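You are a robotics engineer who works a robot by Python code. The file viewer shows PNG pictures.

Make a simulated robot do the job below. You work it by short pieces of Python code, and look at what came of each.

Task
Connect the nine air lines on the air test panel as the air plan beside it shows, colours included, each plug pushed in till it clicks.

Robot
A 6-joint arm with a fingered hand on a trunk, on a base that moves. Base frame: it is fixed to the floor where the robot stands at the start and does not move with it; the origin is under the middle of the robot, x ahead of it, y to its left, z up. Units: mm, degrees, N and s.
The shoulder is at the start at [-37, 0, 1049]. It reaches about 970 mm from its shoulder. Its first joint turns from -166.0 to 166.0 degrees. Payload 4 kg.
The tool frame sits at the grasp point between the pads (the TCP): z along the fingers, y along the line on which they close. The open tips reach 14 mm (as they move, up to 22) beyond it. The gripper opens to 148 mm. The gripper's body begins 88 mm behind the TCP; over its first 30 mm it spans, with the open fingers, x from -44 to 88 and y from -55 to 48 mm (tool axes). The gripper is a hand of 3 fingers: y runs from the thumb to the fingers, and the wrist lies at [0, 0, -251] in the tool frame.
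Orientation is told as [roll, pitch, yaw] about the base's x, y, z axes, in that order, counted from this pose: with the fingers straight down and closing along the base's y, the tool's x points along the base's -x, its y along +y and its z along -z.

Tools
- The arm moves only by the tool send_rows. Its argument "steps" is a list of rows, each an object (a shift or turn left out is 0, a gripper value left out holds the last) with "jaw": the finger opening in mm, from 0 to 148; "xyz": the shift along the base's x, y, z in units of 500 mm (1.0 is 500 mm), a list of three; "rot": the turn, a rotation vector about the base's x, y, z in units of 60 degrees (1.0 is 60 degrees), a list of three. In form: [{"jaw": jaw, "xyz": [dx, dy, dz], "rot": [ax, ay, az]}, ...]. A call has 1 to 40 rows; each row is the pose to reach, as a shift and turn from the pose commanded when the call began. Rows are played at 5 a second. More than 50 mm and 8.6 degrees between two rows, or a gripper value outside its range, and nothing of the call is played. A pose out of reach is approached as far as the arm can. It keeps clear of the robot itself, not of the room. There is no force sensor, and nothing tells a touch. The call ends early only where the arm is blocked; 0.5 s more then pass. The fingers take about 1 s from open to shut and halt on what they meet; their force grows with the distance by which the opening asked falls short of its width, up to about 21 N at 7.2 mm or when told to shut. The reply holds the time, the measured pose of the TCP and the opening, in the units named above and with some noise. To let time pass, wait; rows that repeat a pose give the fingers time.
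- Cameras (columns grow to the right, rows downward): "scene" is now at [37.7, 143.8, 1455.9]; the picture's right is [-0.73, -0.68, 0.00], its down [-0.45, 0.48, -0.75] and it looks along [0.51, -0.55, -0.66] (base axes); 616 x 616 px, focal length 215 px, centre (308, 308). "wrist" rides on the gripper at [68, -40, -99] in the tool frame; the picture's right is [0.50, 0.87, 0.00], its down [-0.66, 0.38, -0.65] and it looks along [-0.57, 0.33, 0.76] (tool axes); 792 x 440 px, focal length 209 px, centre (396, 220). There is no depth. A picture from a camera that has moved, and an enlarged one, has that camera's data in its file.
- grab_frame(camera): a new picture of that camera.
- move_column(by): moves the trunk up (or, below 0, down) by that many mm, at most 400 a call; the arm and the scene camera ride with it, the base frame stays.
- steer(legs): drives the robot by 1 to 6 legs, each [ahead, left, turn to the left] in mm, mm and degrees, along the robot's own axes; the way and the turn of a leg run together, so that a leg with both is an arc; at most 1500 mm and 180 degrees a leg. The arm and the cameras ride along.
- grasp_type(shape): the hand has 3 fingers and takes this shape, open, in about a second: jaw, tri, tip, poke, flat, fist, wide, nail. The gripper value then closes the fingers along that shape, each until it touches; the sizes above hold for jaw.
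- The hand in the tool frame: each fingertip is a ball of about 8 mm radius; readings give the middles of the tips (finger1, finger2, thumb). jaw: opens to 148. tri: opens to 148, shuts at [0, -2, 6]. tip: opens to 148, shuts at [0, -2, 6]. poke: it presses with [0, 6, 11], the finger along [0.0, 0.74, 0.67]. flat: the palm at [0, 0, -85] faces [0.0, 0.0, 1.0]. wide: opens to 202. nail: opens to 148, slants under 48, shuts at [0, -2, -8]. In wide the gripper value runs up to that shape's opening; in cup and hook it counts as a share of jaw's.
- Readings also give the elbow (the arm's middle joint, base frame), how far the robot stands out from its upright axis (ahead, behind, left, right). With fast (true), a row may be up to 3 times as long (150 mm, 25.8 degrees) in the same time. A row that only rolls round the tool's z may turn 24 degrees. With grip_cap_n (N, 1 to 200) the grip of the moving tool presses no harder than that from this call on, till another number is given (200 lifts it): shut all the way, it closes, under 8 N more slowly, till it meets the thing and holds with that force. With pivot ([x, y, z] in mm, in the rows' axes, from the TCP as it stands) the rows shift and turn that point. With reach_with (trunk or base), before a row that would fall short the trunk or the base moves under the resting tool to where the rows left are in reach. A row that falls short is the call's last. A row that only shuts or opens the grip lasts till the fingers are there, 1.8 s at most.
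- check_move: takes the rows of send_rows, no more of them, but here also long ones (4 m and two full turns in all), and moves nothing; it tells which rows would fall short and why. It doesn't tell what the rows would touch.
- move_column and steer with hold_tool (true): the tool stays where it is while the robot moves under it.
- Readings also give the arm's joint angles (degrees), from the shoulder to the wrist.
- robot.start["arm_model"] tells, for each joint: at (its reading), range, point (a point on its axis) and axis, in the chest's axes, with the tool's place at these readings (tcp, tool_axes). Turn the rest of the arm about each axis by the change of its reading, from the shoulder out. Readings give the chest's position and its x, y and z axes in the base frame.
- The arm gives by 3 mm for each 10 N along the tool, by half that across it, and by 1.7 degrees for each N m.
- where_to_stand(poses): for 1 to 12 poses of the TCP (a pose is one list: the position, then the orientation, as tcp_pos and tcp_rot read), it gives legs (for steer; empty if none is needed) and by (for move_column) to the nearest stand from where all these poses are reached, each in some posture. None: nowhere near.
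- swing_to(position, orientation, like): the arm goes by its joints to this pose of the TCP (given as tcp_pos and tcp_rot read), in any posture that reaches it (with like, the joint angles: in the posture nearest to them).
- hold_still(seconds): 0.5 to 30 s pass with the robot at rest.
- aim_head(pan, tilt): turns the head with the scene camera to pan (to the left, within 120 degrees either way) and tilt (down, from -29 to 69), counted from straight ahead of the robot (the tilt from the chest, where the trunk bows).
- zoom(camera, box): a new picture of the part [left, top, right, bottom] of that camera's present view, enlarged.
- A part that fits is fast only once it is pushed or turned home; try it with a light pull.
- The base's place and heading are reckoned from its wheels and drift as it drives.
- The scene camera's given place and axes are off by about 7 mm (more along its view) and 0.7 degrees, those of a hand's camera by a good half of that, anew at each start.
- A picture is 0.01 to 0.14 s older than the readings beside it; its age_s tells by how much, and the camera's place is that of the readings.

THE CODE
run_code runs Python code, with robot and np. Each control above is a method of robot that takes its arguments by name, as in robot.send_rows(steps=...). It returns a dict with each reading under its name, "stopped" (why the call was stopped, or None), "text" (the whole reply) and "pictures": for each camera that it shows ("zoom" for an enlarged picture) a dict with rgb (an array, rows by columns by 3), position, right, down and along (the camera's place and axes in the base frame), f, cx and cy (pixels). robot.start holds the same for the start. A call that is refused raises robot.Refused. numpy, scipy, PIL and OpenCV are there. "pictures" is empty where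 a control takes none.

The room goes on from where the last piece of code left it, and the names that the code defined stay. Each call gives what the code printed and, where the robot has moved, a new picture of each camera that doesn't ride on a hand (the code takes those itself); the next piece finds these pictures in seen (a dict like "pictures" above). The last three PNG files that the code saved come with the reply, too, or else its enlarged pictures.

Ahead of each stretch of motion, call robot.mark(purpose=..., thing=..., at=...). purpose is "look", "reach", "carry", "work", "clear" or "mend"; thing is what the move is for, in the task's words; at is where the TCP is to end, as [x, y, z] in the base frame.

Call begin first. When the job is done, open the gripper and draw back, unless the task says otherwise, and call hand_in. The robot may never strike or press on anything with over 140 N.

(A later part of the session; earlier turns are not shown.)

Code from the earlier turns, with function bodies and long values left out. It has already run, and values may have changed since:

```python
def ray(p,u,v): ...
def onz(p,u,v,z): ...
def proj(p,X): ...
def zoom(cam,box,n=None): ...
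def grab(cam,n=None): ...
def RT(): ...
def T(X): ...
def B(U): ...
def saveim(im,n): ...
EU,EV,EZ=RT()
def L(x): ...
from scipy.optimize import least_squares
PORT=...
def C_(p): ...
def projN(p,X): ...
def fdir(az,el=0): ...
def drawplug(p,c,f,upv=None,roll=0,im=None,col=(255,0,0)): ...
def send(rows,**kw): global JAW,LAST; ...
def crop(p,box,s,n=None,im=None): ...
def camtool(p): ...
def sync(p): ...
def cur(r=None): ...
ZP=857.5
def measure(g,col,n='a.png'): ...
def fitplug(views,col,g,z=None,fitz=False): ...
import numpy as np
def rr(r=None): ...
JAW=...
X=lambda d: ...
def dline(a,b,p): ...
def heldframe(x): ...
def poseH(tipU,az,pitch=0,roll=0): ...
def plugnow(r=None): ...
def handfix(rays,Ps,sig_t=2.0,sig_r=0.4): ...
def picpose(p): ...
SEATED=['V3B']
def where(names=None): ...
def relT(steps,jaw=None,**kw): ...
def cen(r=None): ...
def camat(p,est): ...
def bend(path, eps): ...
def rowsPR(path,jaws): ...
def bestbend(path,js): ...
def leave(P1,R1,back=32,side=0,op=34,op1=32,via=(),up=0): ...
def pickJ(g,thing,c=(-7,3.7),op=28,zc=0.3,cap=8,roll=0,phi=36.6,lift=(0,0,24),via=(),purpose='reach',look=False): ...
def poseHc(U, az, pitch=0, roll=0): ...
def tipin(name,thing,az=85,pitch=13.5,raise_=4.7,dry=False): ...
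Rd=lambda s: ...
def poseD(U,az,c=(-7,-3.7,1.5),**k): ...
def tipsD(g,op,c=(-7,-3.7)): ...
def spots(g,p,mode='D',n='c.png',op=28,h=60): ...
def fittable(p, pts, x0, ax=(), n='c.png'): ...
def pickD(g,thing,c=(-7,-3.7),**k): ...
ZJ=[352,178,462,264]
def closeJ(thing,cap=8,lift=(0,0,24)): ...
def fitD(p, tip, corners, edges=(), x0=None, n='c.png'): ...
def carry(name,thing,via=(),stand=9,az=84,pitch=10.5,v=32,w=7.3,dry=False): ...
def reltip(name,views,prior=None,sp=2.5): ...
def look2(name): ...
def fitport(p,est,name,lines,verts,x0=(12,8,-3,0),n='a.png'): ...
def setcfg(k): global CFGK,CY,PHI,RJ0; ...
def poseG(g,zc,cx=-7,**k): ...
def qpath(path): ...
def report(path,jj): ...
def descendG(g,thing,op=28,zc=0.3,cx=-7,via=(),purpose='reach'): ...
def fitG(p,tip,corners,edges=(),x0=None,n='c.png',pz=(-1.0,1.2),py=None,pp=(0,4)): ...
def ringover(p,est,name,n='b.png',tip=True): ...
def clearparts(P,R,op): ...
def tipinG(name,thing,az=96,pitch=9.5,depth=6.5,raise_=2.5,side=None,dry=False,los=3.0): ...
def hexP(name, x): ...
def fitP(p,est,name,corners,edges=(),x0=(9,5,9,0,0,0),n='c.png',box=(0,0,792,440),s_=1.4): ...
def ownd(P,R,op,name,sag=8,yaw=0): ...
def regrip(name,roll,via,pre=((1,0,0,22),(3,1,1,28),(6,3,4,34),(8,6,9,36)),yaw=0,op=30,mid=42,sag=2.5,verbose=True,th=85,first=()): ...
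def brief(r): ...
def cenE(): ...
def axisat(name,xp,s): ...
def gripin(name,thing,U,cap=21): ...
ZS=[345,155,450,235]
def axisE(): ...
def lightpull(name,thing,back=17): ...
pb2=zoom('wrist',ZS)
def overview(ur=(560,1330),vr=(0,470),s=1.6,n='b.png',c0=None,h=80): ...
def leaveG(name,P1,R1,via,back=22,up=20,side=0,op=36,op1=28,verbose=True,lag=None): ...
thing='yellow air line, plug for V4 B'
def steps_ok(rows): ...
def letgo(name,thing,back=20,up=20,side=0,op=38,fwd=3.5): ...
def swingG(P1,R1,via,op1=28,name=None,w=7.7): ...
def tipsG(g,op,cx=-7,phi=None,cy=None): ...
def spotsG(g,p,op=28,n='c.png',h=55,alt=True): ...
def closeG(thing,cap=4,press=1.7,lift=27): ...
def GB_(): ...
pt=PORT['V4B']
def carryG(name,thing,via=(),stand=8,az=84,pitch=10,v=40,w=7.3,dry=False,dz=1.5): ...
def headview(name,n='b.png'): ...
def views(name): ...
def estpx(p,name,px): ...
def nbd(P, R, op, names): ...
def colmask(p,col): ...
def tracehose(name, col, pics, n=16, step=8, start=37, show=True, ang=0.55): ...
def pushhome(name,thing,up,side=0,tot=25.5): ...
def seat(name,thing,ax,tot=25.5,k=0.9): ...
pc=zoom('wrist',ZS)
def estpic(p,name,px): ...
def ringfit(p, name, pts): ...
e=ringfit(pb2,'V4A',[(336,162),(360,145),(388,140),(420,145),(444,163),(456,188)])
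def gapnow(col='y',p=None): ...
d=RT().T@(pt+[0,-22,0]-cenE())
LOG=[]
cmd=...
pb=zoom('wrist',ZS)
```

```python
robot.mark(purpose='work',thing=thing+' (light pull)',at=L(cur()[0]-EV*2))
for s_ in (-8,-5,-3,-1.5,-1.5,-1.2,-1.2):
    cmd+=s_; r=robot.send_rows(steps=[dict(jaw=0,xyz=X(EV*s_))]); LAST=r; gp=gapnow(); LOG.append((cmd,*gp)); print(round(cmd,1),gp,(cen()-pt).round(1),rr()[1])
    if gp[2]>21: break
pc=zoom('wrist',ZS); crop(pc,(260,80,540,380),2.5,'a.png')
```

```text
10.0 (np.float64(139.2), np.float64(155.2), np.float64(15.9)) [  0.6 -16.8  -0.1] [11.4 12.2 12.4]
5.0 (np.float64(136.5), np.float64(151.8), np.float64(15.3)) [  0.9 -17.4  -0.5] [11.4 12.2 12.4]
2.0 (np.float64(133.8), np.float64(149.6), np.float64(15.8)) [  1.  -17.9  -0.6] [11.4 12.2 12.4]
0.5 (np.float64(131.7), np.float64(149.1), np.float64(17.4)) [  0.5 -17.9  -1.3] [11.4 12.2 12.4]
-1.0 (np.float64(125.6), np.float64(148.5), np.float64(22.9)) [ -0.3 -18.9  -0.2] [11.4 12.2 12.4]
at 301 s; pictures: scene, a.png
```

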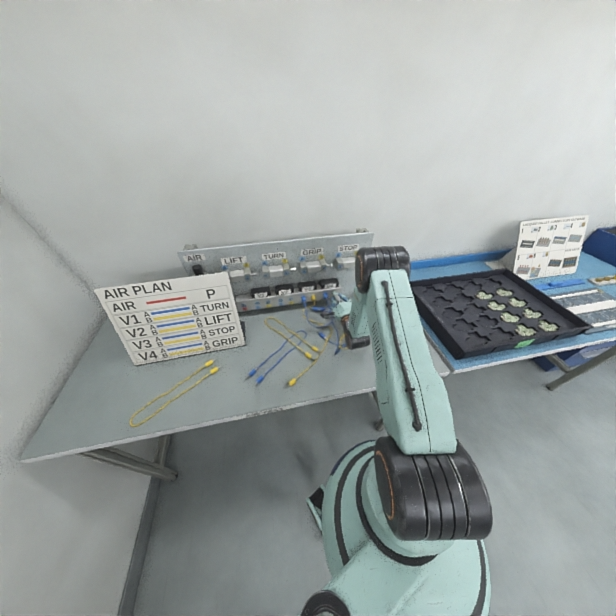

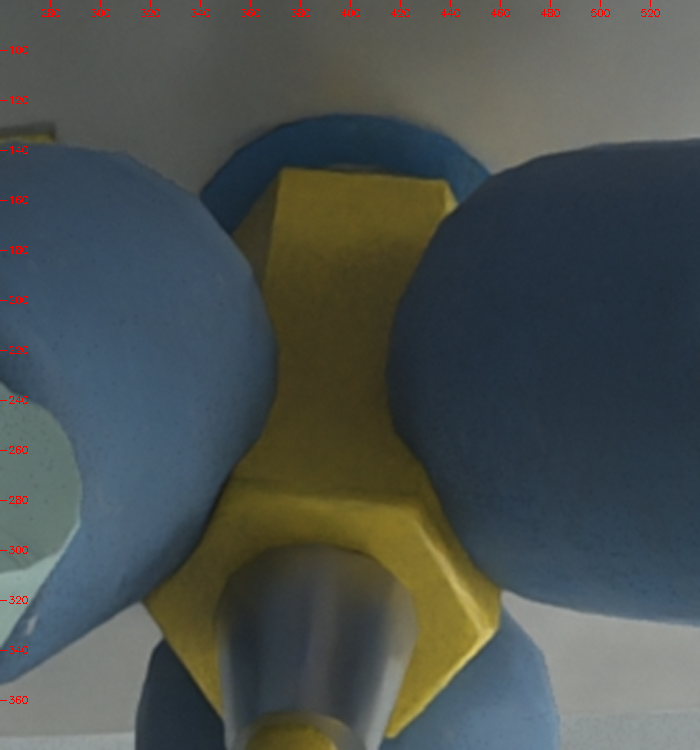

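```python
def step(du,dv,dz,tag=''):
    global LAST
    r=robot.send_rows(steps=[dict(jaw=JAW,xyz=X(EU*du+EV*dv+EZ*dz))]); LAST=r; gp=gapnow(); print(tag,[float(a) for a in gp],(cen()-pt).round(1),r['fingertips']); return gp
robot.mark(purpose='work',thing=thing,at=L(cur()[0]+EV*3))
relT([(0,6,0),(0,12,0),(0,16,0)],0); cmd+=16; print(cmd,gapnow())
for d_,tg in (((-1.5,0,0),'left'),((1.5,0,1.5),'up'),((1.5,0,-1.5),'right'),((-1.5,0,-1.5),'down'),((0,0,1.5),'mid')): step(*d_,tg)
pb=zoom('wrist',ZS); crop(pb,(260,80,540,380),2.5,'b.png')
```

```text
stop None t 302.2 cen [1005.5  405.8  924.9] op 11.2 q [31, 60, 0, 110, -11, -79, 42]
15.0 (np.float64(141.6), np.float64(157.6), np.float64(16.0))
left [142.8, 158.2, 15.4] [ -1.1 -16.1  -1.4] [[9.2, 5.3, 4.5], [-10.6, 6.1, 4.6], [-0.3, -12.4, 4.5]]
up [143.0, 158.6, 15.6] [ -1.1 -16.1  -1.1] [[9.2, 5.3, 4.5], [-10.6, 6.1, 4.6], [-0.3, -12.4, 4.5]]
right [141.8, 157.4, 15.6] [ -0.7 -16.1  -1.2] [[9.2, 5.3, 4.5], [-10.6, 6.1, 4.6], [-0.3, -12.4, 4.5]]
down [141.8, 157.7, 15.9] [ -0.9 -16.1  -1.5] [[9.4, 5.9, 5.3], [-10.6, 6.1, 4.6], [-0.3, -12.4, 4.5]]
mid [142.3, 157.7, 15.5] [ -0.9 -16.1  -1.5] [[10.5, 4.8, 4.4], [-10.6, 6.1, 4.6], [-0.3, -12.4, 4.5]]
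at 304 s; pictures: scene, b.png
```

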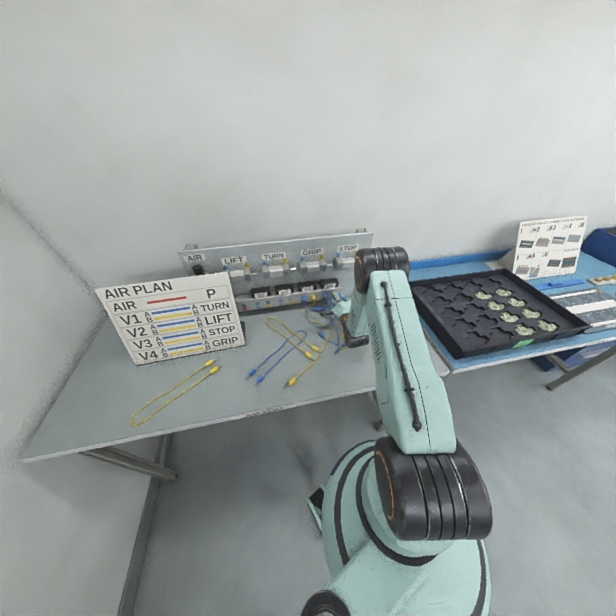

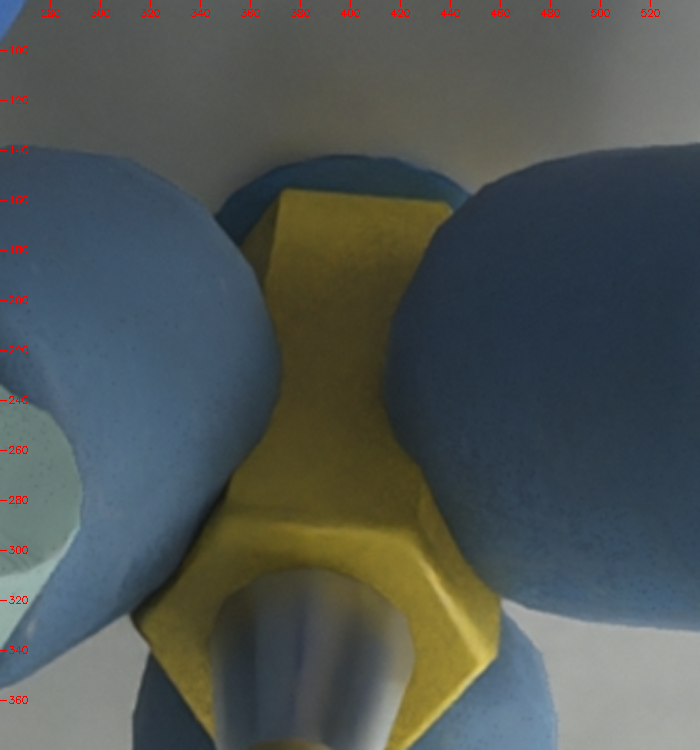

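```python
robot.mark(purpose='work',thing=thing+' (light pull)',at=L(cur()[0]-EV*2))
for s_ in (-10,-3,-1.5,-1,-1,-1,-1):
    cmd+=s_; gp=step(0,s_,0,round(cmd,1))
    if gp[2]>20: break
```

```text
5.0 [137.6, 153.8, 16.3] [  0.2 -17.8  -1.3] [[10.1, 6.0, 5.5], [-10.6, 6.1, 4.6], [-0.3, -12.4, 4.5]]
2.0 [136.4, 151.4, 15.0] [  0.2 -18.3  -1.2] [[10.1, 6.0, 5.5], [-10.6, 6.1, 4.6], [-0.3, -12.4, 4.5]]
0.5 [133.5, 149.9, 16.4] [ -0.8 -17.4  -0.3] [[10.1, 6.0, 5.5], [-10.6, 6.1, 4.6], [-0.3, -12.4, 4.5]]
-0.5 [129.9, 150.1, 20.3] [ -0.8 -18.7  -0.5] [[10.1, 6.0, 5.5], [-10.6, 6.1, 4.6], [-0.3, -12.4, 4.5]]
at 306 s; pictures: scene, 951_zoom.png, 953_zoom.png, 955_zoom.png
```

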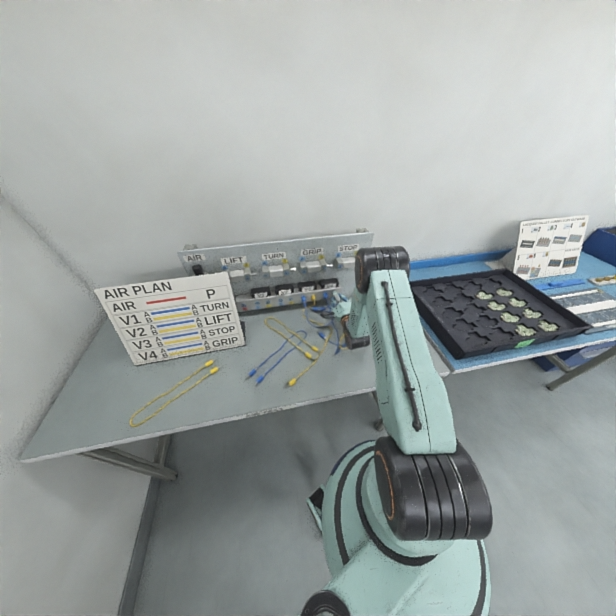

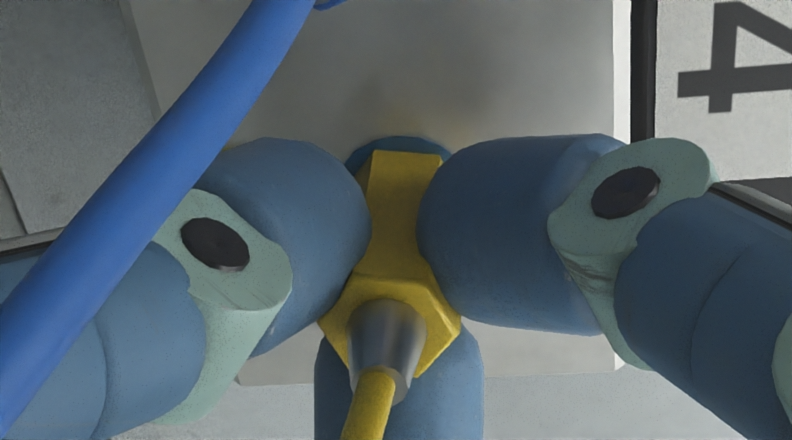

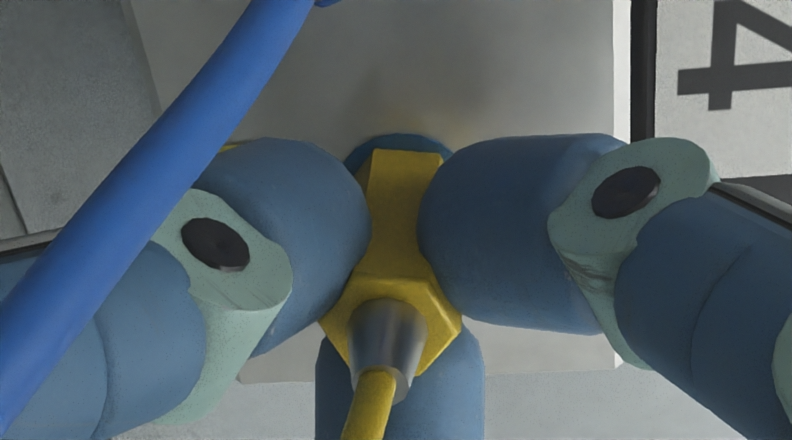

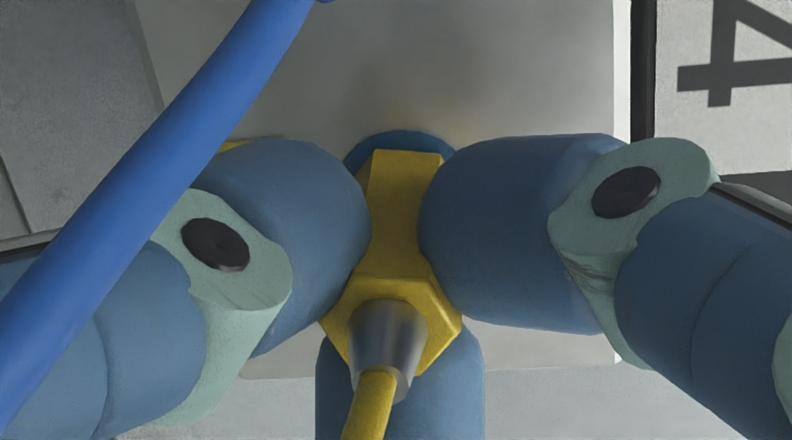

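```python
robot.mark(purpose='work',thing=thing,at=L(cur()[0]+EV*4))
relT([(0,7,0),(0,13,0),(0,17.5,0)],0); cmd+=17.5; print(cmd,gapnow())
for s_ in (3,3,3):
    cmd+=s_; gp=step(0,s_,0,round(cmd,1))
pb=zoom('wrist',[370,165,425,205],'b.png')
```

```text
stop None t 307.1 cen [1005.8  407.   924.5] op 10.9 q [31, 60, 0, 109, -11, -79, 42]
17.0 (np.float64(143.3), np.float64(159.0), np.float64(15.7))
20.0 [145.2, 161.0, 15.8] [ -0.6 -14.5  -1.7] [[10.2, 4.7, 4.3], [-9.5, 6.9, 5.9], [-0.3, -12.4, 4.5]]
23.0 [147.5, 163.0, 15.5] [ -0.5 -15.1  -1. ] [[10.2, 4.7, 4.3], [-8.8, 6.0, 3.8], [-0.3, -12.4, 4.5]]
26.0 [149.7, 165.5, 15.8] [  0.9 -14.   -1. ] [[10.2, 4.7, 4.3], [-8.8, 6.0, 3.8], [-0.3, -12.4, 4.5]]
at 309 s; pictures: scene, b.png
```

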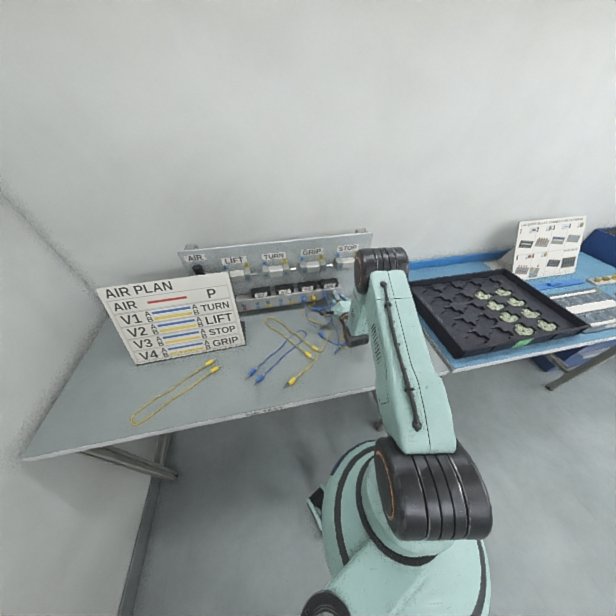

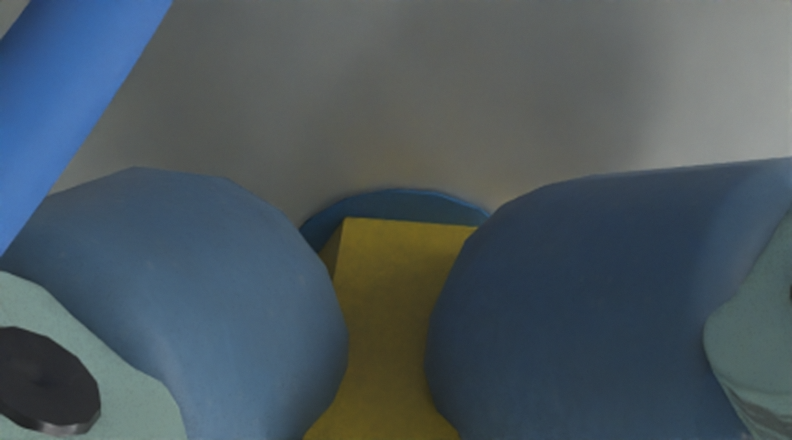

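```python
robot.mark(purpose='work',thing=thing+' (light pull)',at=L(cur()[0]-EV*3))
relT([(0,-8,0),(0,-16,0),(0,-21,0)],0); cmd-=21; print(cmd,gapnow())
for s_ in (-2.5,-1.5,-1,-1,-1,-1):
    cmd+=s_; gp=step(0,s_,0,round(cmd,1))
    if gp[2]>19: break
saveim(np.zeros((8,8,3),'u1'),'a.png')
```

```text
stop None t 309.5 cen [1006.4  405.7  926. ] op 11.6 q [31, 60, 0, 110, -11, -80, 42]
5.0 (np.float64(138.3), np.float64(154.5), np.float64(16.2))
2.5 [136.3, 152.5, 16.2] [  0.2 -16.7  -0.2] [[9.9, 5.7, 5.5], [-10.3, 4.8, 4.5], [0.0, -12.8, 6.1]]
1.0 [131.6, 151.8, 20.2] [ -0.1 -17.9   0.4] [[9.9, 5.7, 5.5], [-8.4, 5.7, 4.8], [0.2, -11.2, 5.8]]
at 310 s; pictures: scene, a.png
```

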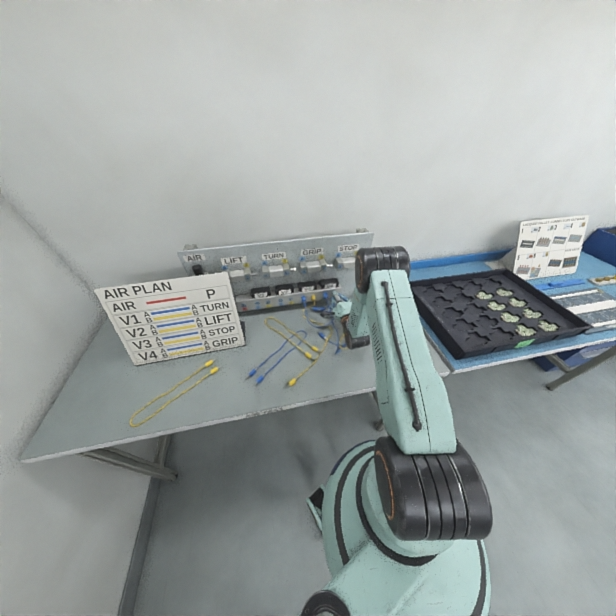

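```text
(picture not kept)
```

```python
robot.mark(purpose='work',thing=thing,at=L(cur()[0]+EV*3))
relT([(0,7,0),(0,13,0),(0,17,0),(0,17,0),(0,11,0),(0,5,0)],0); cmd+=5; print(cmd,gapnow())
letgo('V4B',thing,fwd=0.0,back=22,up=22,side=3)
SEATED.append('V4B')
Wd=grab('wrist','b.png'); pz=zoom('wrist',[300,90,480,220],'a.png')
```

```text
stop None t 311.9 cen [1005.6  405.6  926.6] op 11.5 q [31, 60, 0, 110, -11, -80, 42]
6.0 (np.float64(140.8), np.float64(156.6), np.float64(15.7))
stop None t 313.8 cen [1011.3  383.   946.9] op 37.7 q [32, 56, 0, 116, -12, -82, 41]
at 314 s; pictures: scene, b.png, a.png
```

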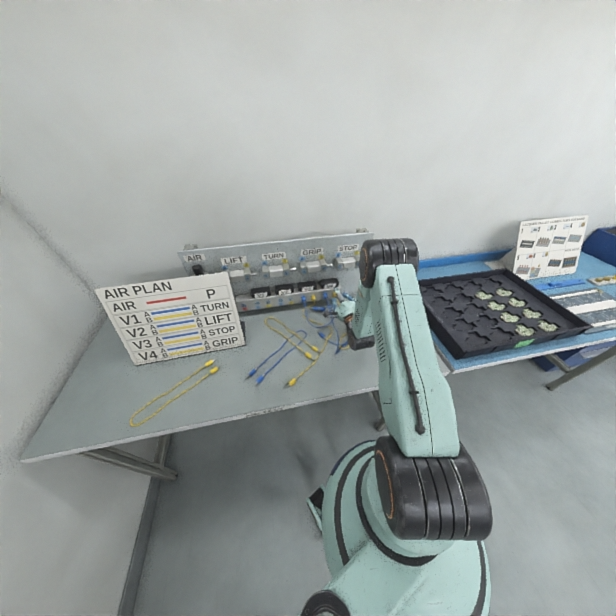

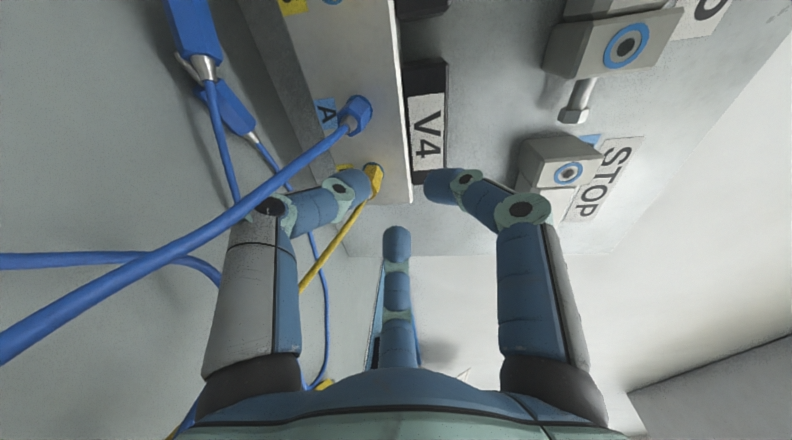

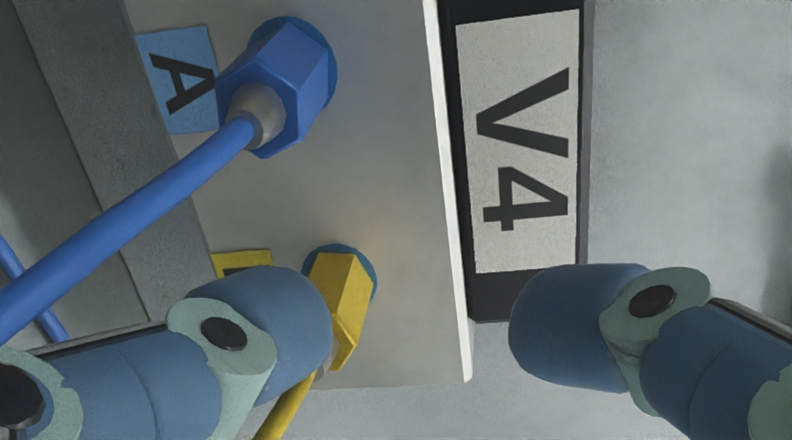

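```python
setcfg('D'); g=np.array([1157,240,25.]); thing='blue air line of V4 A, plug for GRIP A'
P1,R1=poseG(g,50)
pp,rows=swingG(P1,R1,[(1025,365,985),(1100,300,965)],name='V4B')
robot.mark(purpose='reach',thing=thing,at=L(poseG(g,0.3)[0]))
send(rows)
g,p=measure(g,'b','a.png'); ph=overview((760,1260),(40,470),2.2,c0=[1000,270,860],h=62)
pz=zoom('wrist',[286,70,506,200]); spotsG(g,pz)
```

```text
...+++++.....
rows 14 True q1 [46. 42. 93.  5. 42. 12.] {'panel': 33.6, 'cam': 129.9, 'seated': 10.8, 'table': 49.2} cam z 985.0
own 3.0
stop None t 317.0 cen [1152.   235.5  909.7] op 28.2 q [46, 42, 0, 92, 6, 42, 13]
Traceback (most recent call last):
  File "code238", line 7, in <module>
    g,p=measure(g,'b','a.png'); ph=overview((760,1260),(40,470),2.2,c0=[1000,270,860],h=62)
        ~~~~~~~^^^^^^^^^^^^^^^
  File "code52", line 54, in measure
    x,e=fitplug([q],col,g[:3],z=ZP); print('plug',x,e)
        ~~~~~~~^^^^^^^^^^^^^^^^^^^^
  File "code54", line 12, in fitplug
    s=least_squares(res,[*g[:3],z],loss='soft_l1',f_scale=0.3); return s.x,round(float(np.std(s.fun)),2)
  File "code54", line 9, in res
    for p,(h,sc),w in zip(views,H,Wt):
          ^^^^^^
TypeError: cannot unpack non-iterable NoneType object
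at 317 s; pictures: scene, 995_zoom.png
```

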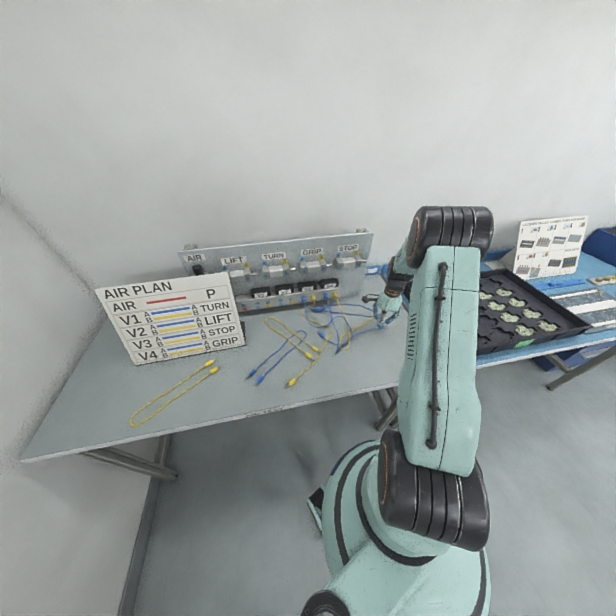

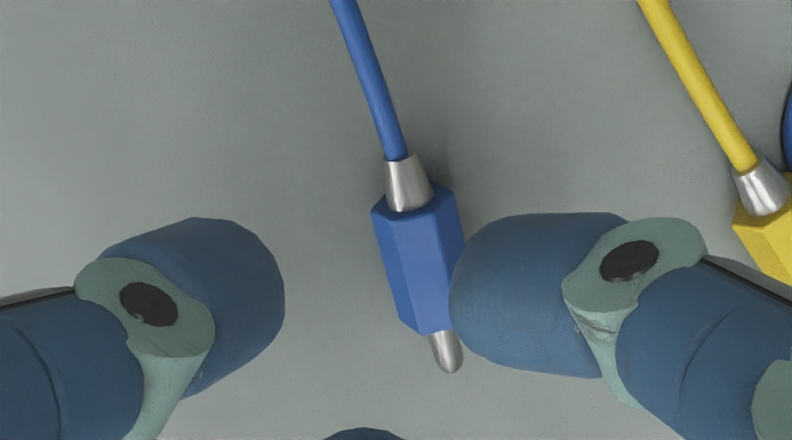

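```python
W_=grab('wrist'); c=proj(C_(W_),B([g[0],g[1],ZP])); c=np.clip(c,[90,50],[702,390]); p=zoom('wrist',[c[0]-90,c[1]-50,c[0]+90,c[1]+50]); sync(p)
q=C_(p); a=T(onz(q,421,262,ZP)); b=T(onz(q,447,360,ZP)); az=np.degrees(np.arctan2(*(b-a)[[1,0]])); print(a,az)
g,_=fitplug([q],'b',[a[0],a[1],az],z=ZP); print(g,_); g=g[:3]
crop(p,(300,130,520,390),3.4,'a.png',im=drawplug(q,B([g[0],g[1],ZP]),fdir(g[2])))
ph=overview((760,1260),(40,470),2.2,c0=[1000,270,860],h=62)
pz=zoom('wrist',[286,90,506,220]); spotsG(g,pz)
```

```text
[1166.6  243.   857.5] 4.0163827938678915
Traceback (most recent call last):
  File "code239", line 4, in <module>
    g,_=fitplug([q],'b',[a[0],a[1],az],z=ZP); print(g,_); g=g[:3]
        ~~~~~~~^^^^^^^^^^^^^^^^^^^^^^^^^^^^^
  File "code54", line 12, in fitplug
    s=least_squares(res,[*g[:3],z],loss='soft_l1',f_scale=0.3); return s.x,round(float(np.std(s.fun)),2)
  File "code54", line 9, in res
    for p,(h,sc),w in zip(views,H,Wt):
          ^^^^^^
TypeError: cannot unpack non-iterable NoneType object
at 317 s; pictures: 998_zoom.png
```

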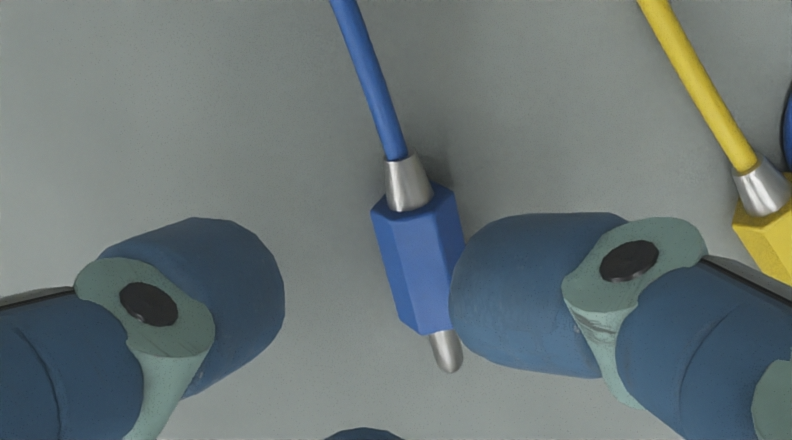

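```python
g=fittable(p,[(370,211),(455,191),(399,318),(421,335),(437,211)],[1166.6,243,4],ax=[((449,361),24.5),((399,160),-22.5)],n='a.png')
ph=overview((760,1260),(40,470),2.2,c0=[1000,270,860],h=62)
pz=zoom('wrist',[286,90,506,220]); spotsG(g,pz)
```

```text
plug [1166.1  243.9    2.6   -1.9] res 8.8
at 317 s; pictures: a.png, b.png, c.png
```

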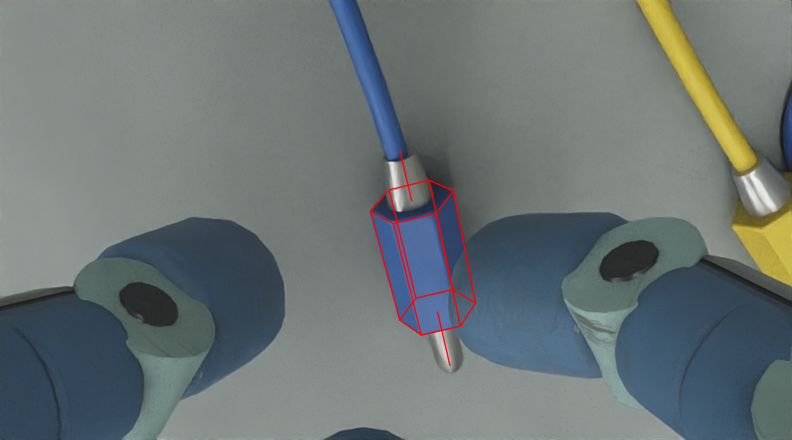

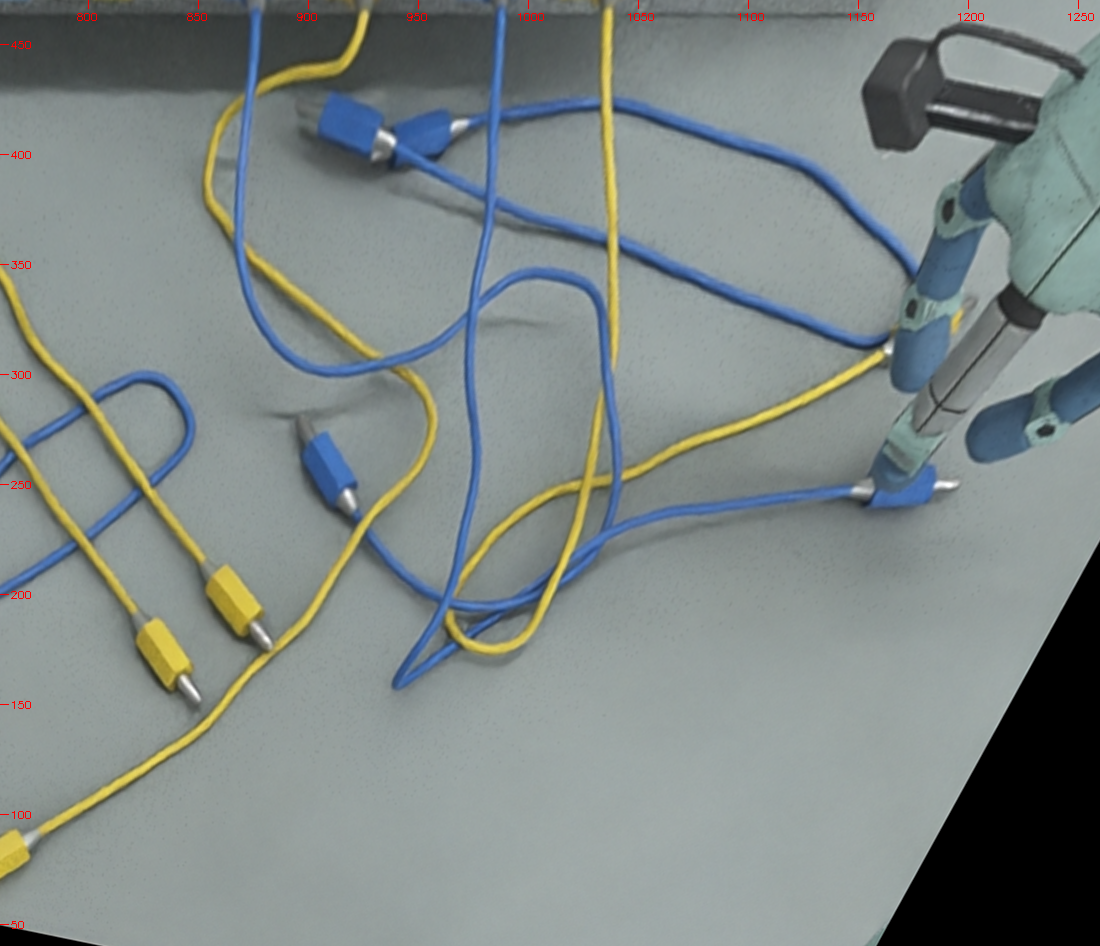

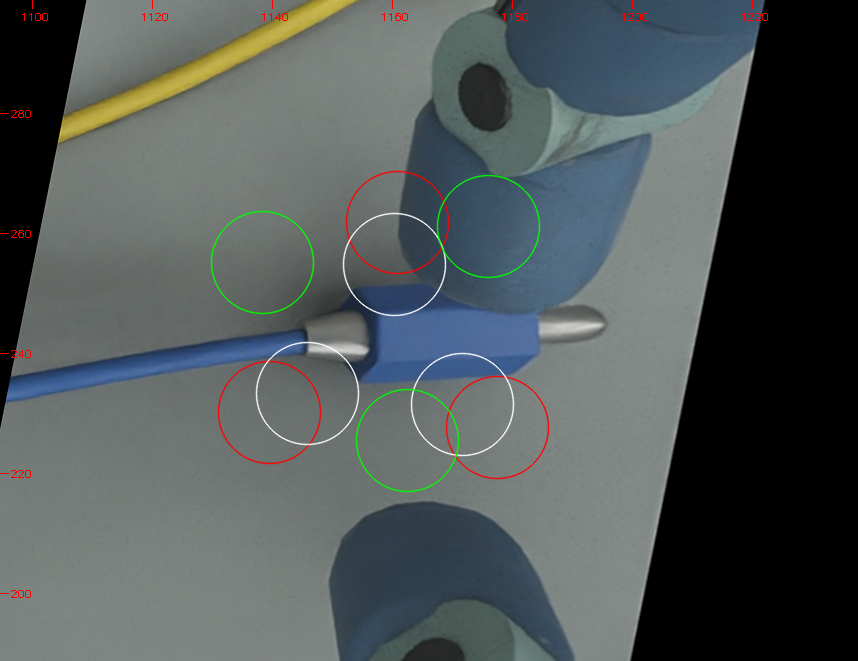

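```python
g=np.array([1166.3,243.9,4.0])
descendG(g,thing,op=28,cx=-6.7,via=[poseG([1163,242,12],35)])
p1,p2=closeG(thing,cap=4.5)
```

```text
6 rows {'panel': 149.7, 'cam': 135.3, 'seated': 99.0, 'table': -0.5} q [46. 42. 90.  6. 38. 16.] [46. 48. 92.  6. 42. 33.] end [46. 48. 90.  6. 38. 33.]
stop None t 318.5 cen [1158.5  239.9  859.7] op 28.6 q [46, 48, 0, 90, 5, 38, 34]
('r', array([22.8, 21.8, 22.3]), 'z', array([5.8, 6.1, 6.2]), 'op', 28.6) [858.9 858.7 858.4]
stop None t 319.7 cen [1158.3  240.1  859.3] op 18.8 q [46, 48, 0, 90, 6, 38, 34]
('r', array([16.9, 14.6, 14.6]), 'z', array([6.3, 4.9, 5.3]), 'op', 18.8) [858.  859.4 858.9]
stop None t 321.1 cen [1157.2  237.9  885.7] op 17.1 q [46, 45, 0, 91, 5, 41, 34]
('r', array([14.4, 12.4, 14. ]), 'z', array([4.7, 4.4, 3.9]), 'op', 17.1) [886.  886.3 886.8]
at 321 s; pictures: scene, b.png, a.png
```

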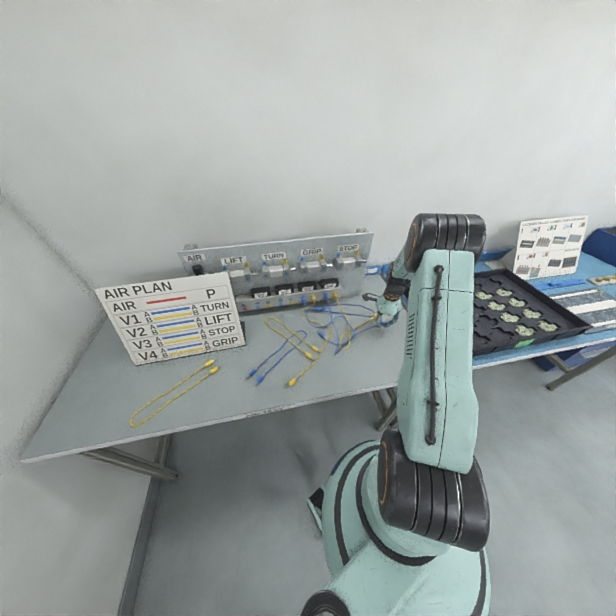

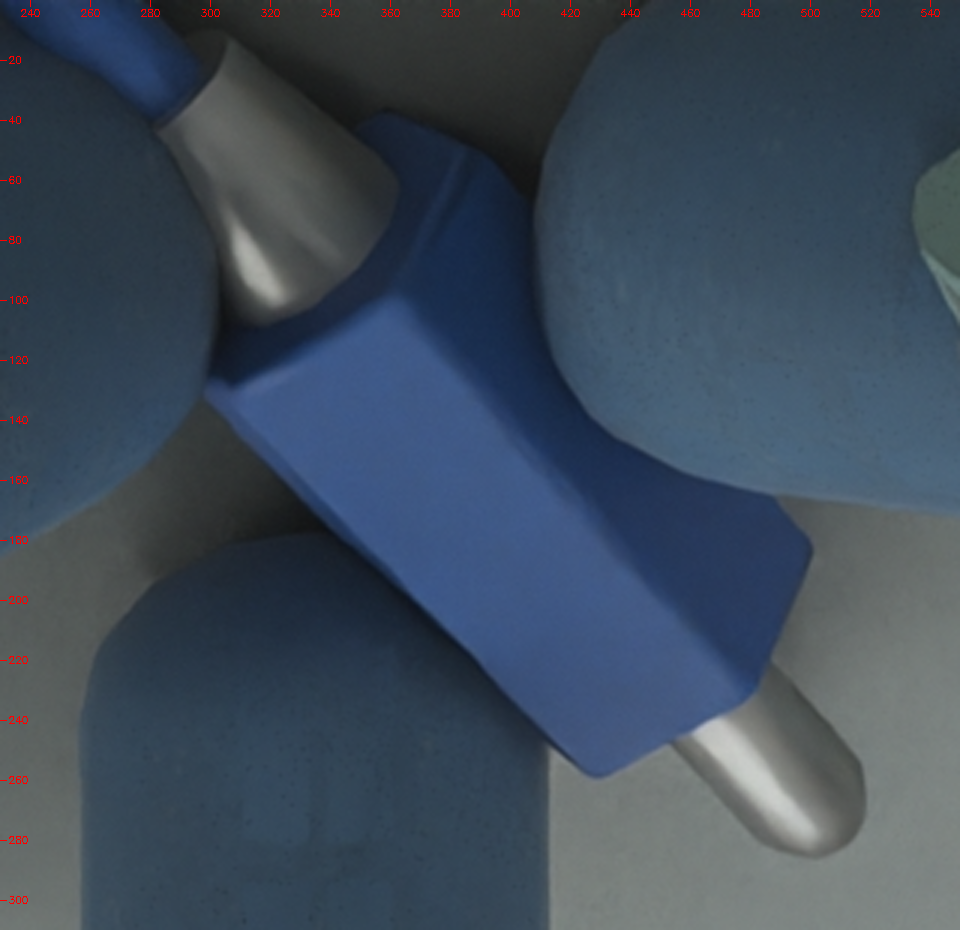

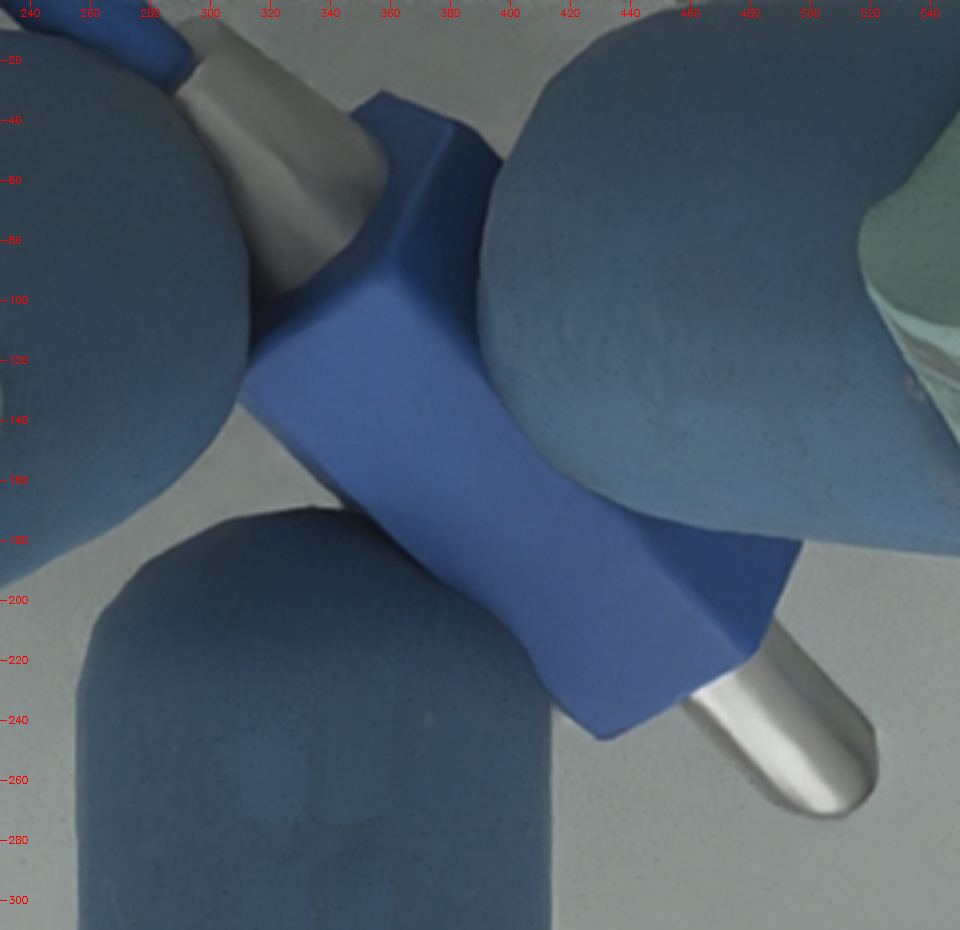

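```python
x2=fitG(p2,(504,255),[(431,247),(481,218),(357,30),(385,41),(361,89),(311,129)],n='c.png',pz=(-4,1.5))
HT,HR=heldframe(x2); print(plugnow()); pt=PORT['GA']
for az in (88,90):
    print(az,[[float(a) for a in clearparts(*poseH(pt+[0,dep,0.5],az,pitch),8.2)] for pitch in (0,3) for dep in (7,10)])
via=[poseHc([1125,305,945],35,4),poseHc([985,345,1040],75,4)]
carryG('GA',thing,via,az=90,pitch=2,dry=True)
```

```text
in hand [ 6.4  3.5 -4.2  2.3  0.2 -1.6] tip [34.4  4.6 -4.1] cost 5.5
(array([1191.3,  244.6,  880.9]), np.float64(5.9), np.float64(0.4))
88 [[-1.3, -2.4, 17.0], [-4.3, -4.3, 14.0], [-0.2, -1.7, 19.7], [-3.2, -3.8, 16.8]]
90 [[-2.0, -2.9, 15.9], [-5.0, -5.0, 12.9], [-0.9, -2.4, 18.6], [-3.9, -4.3, 15.6]]
15 rows {'panel': 11.0, 'cam': 106.3, 'seated': 98.0, 'table': 34.2} q [ 17.  35.  61.   1.  41. -18.] [45. 44. 91.  4. 71. 32.] end [ 17.  41.  61.   1.  71. -18.]
tip v max 414.0
every row is in reach
fingertips at the last pose, as now bent (base frame): [[536.0, -608.0, 1071.0], [534.0, -632.0, 1072.0], [515.0, -621.0, 1071.0]]
at 321 s; pictures: scene, c.png
```

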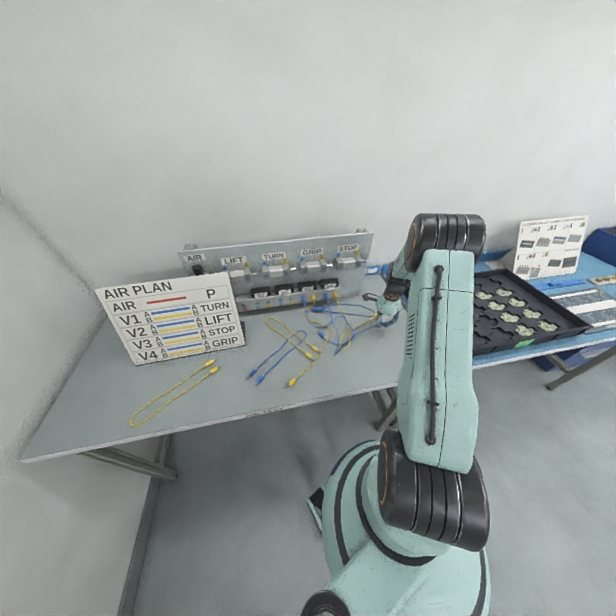

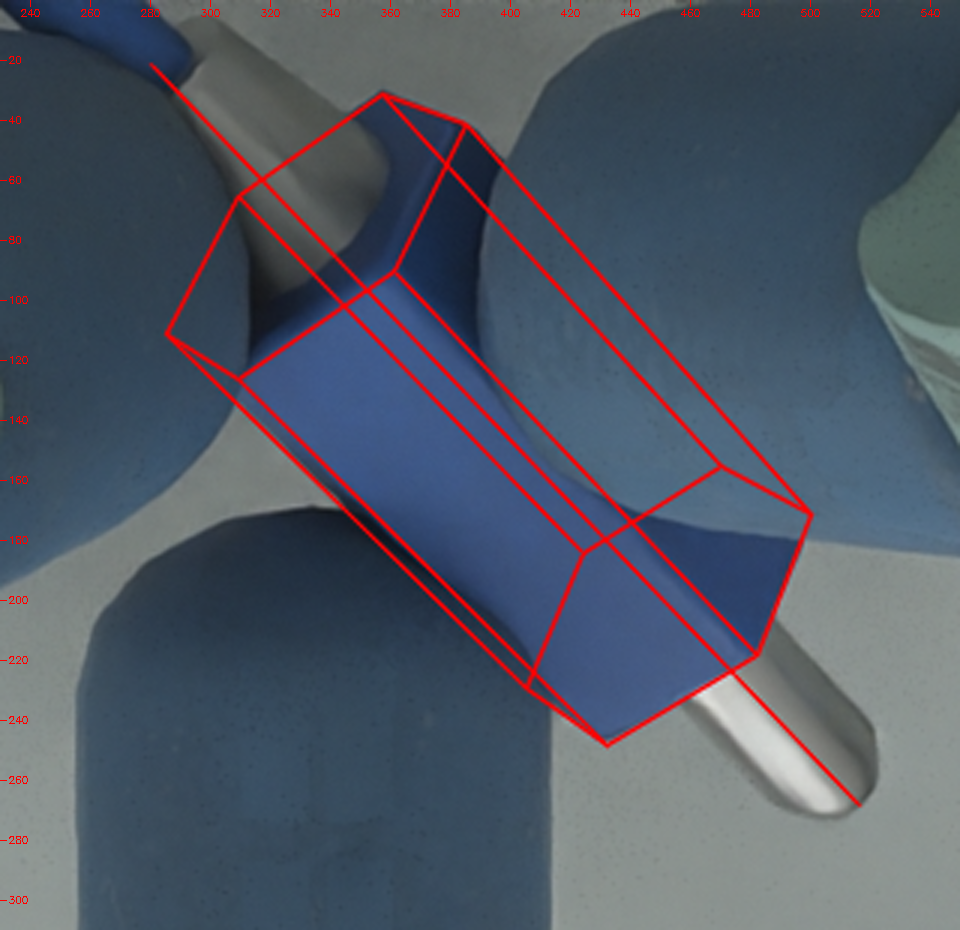

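```python
p3=carryG('GA',thing,via,az=89,pitch=2)
```

```text
15 rows {'panel': 11.3, 'cam': 106.3, 'seated': 98.0, 'table': 34.2} q [ 17.  35.  61.   1.  41. -17.] [45. 44. 91.  4. 71. 32.] end [ 17.  41.  61.   1.  71. -17.]
tip v max 414.0
stop None t 324.6 cen [ 873.   382.4 1071.2] op 15.7 q [17, 42, 0, 59, 1, 72, -17]
('r', array([11.5, 12.4, 11.8]), 'z', array([5.1, 4.4, 3.8]), 'op', 15.7)
GA [-2.   0.   2.3] 0.73 0.24
TB [-0.7 -0.   2.3] 0.87 0.73
GB [-3.5 -0.   2. ] 0.84 0.53
SA [-4.7 -0.   1.8] 0.68 0.49
fix (table axes) [ 1.3 -1.9 -0.3] [-0.1  0.1 -0. ] cost 0.7
(array([ 872.7,  415.4, 1066.5]), np.float64(89.0), np.float64(2.0))
at 327 s; pictures: scene, a.png, b.png
```

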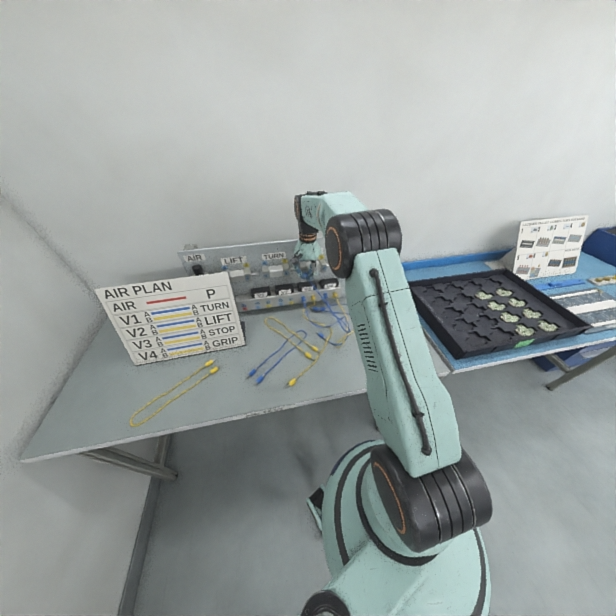

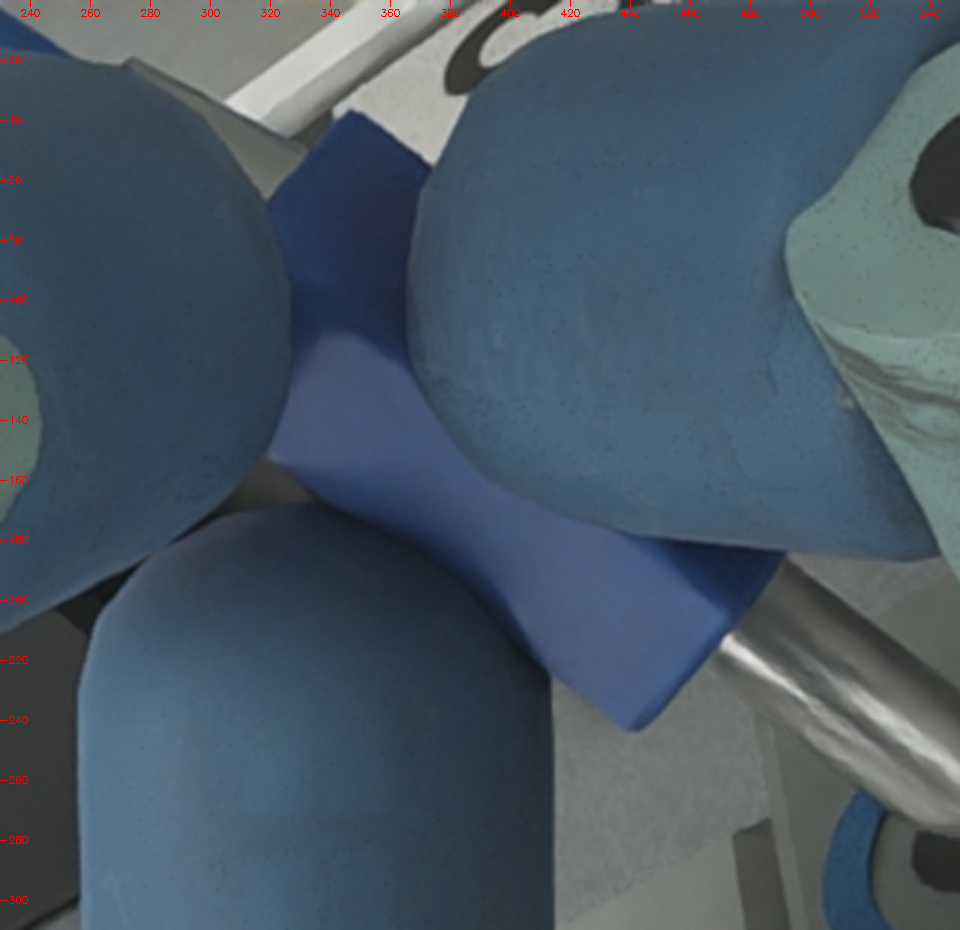

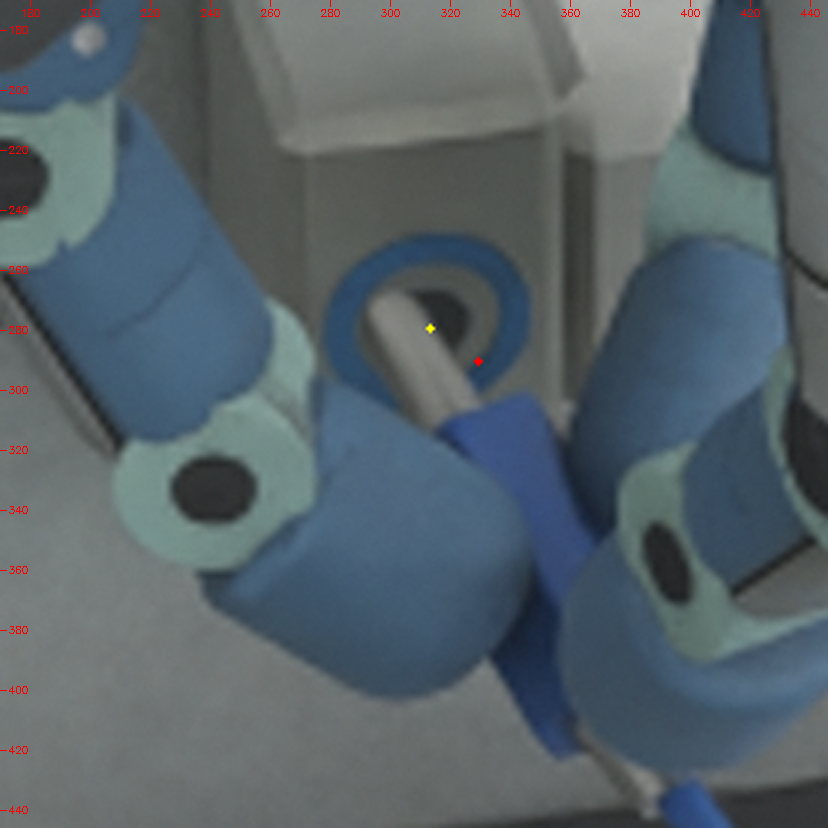

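```python
p4=zoom('wrist',ZJ); crop(p4,(280,0,620,330),2.8,'a.png')
S=grab('scene'); c=proj(C_(S),B(PORT['GA'])); ph=zoom('scene',[c[0]-18,c[1]-16,c[0]+18,c[1]+20]); crop(ph,(230,220,460,460),4,'b.png')
c=proj(C_(S),B([950,300,950])); zoom('scene',[c[0]-50,c[1]-50,c[0]+50,c[1]+50],'c.png')
```

```text
at 330 s; pictures: a.png, b.png, c.png
```

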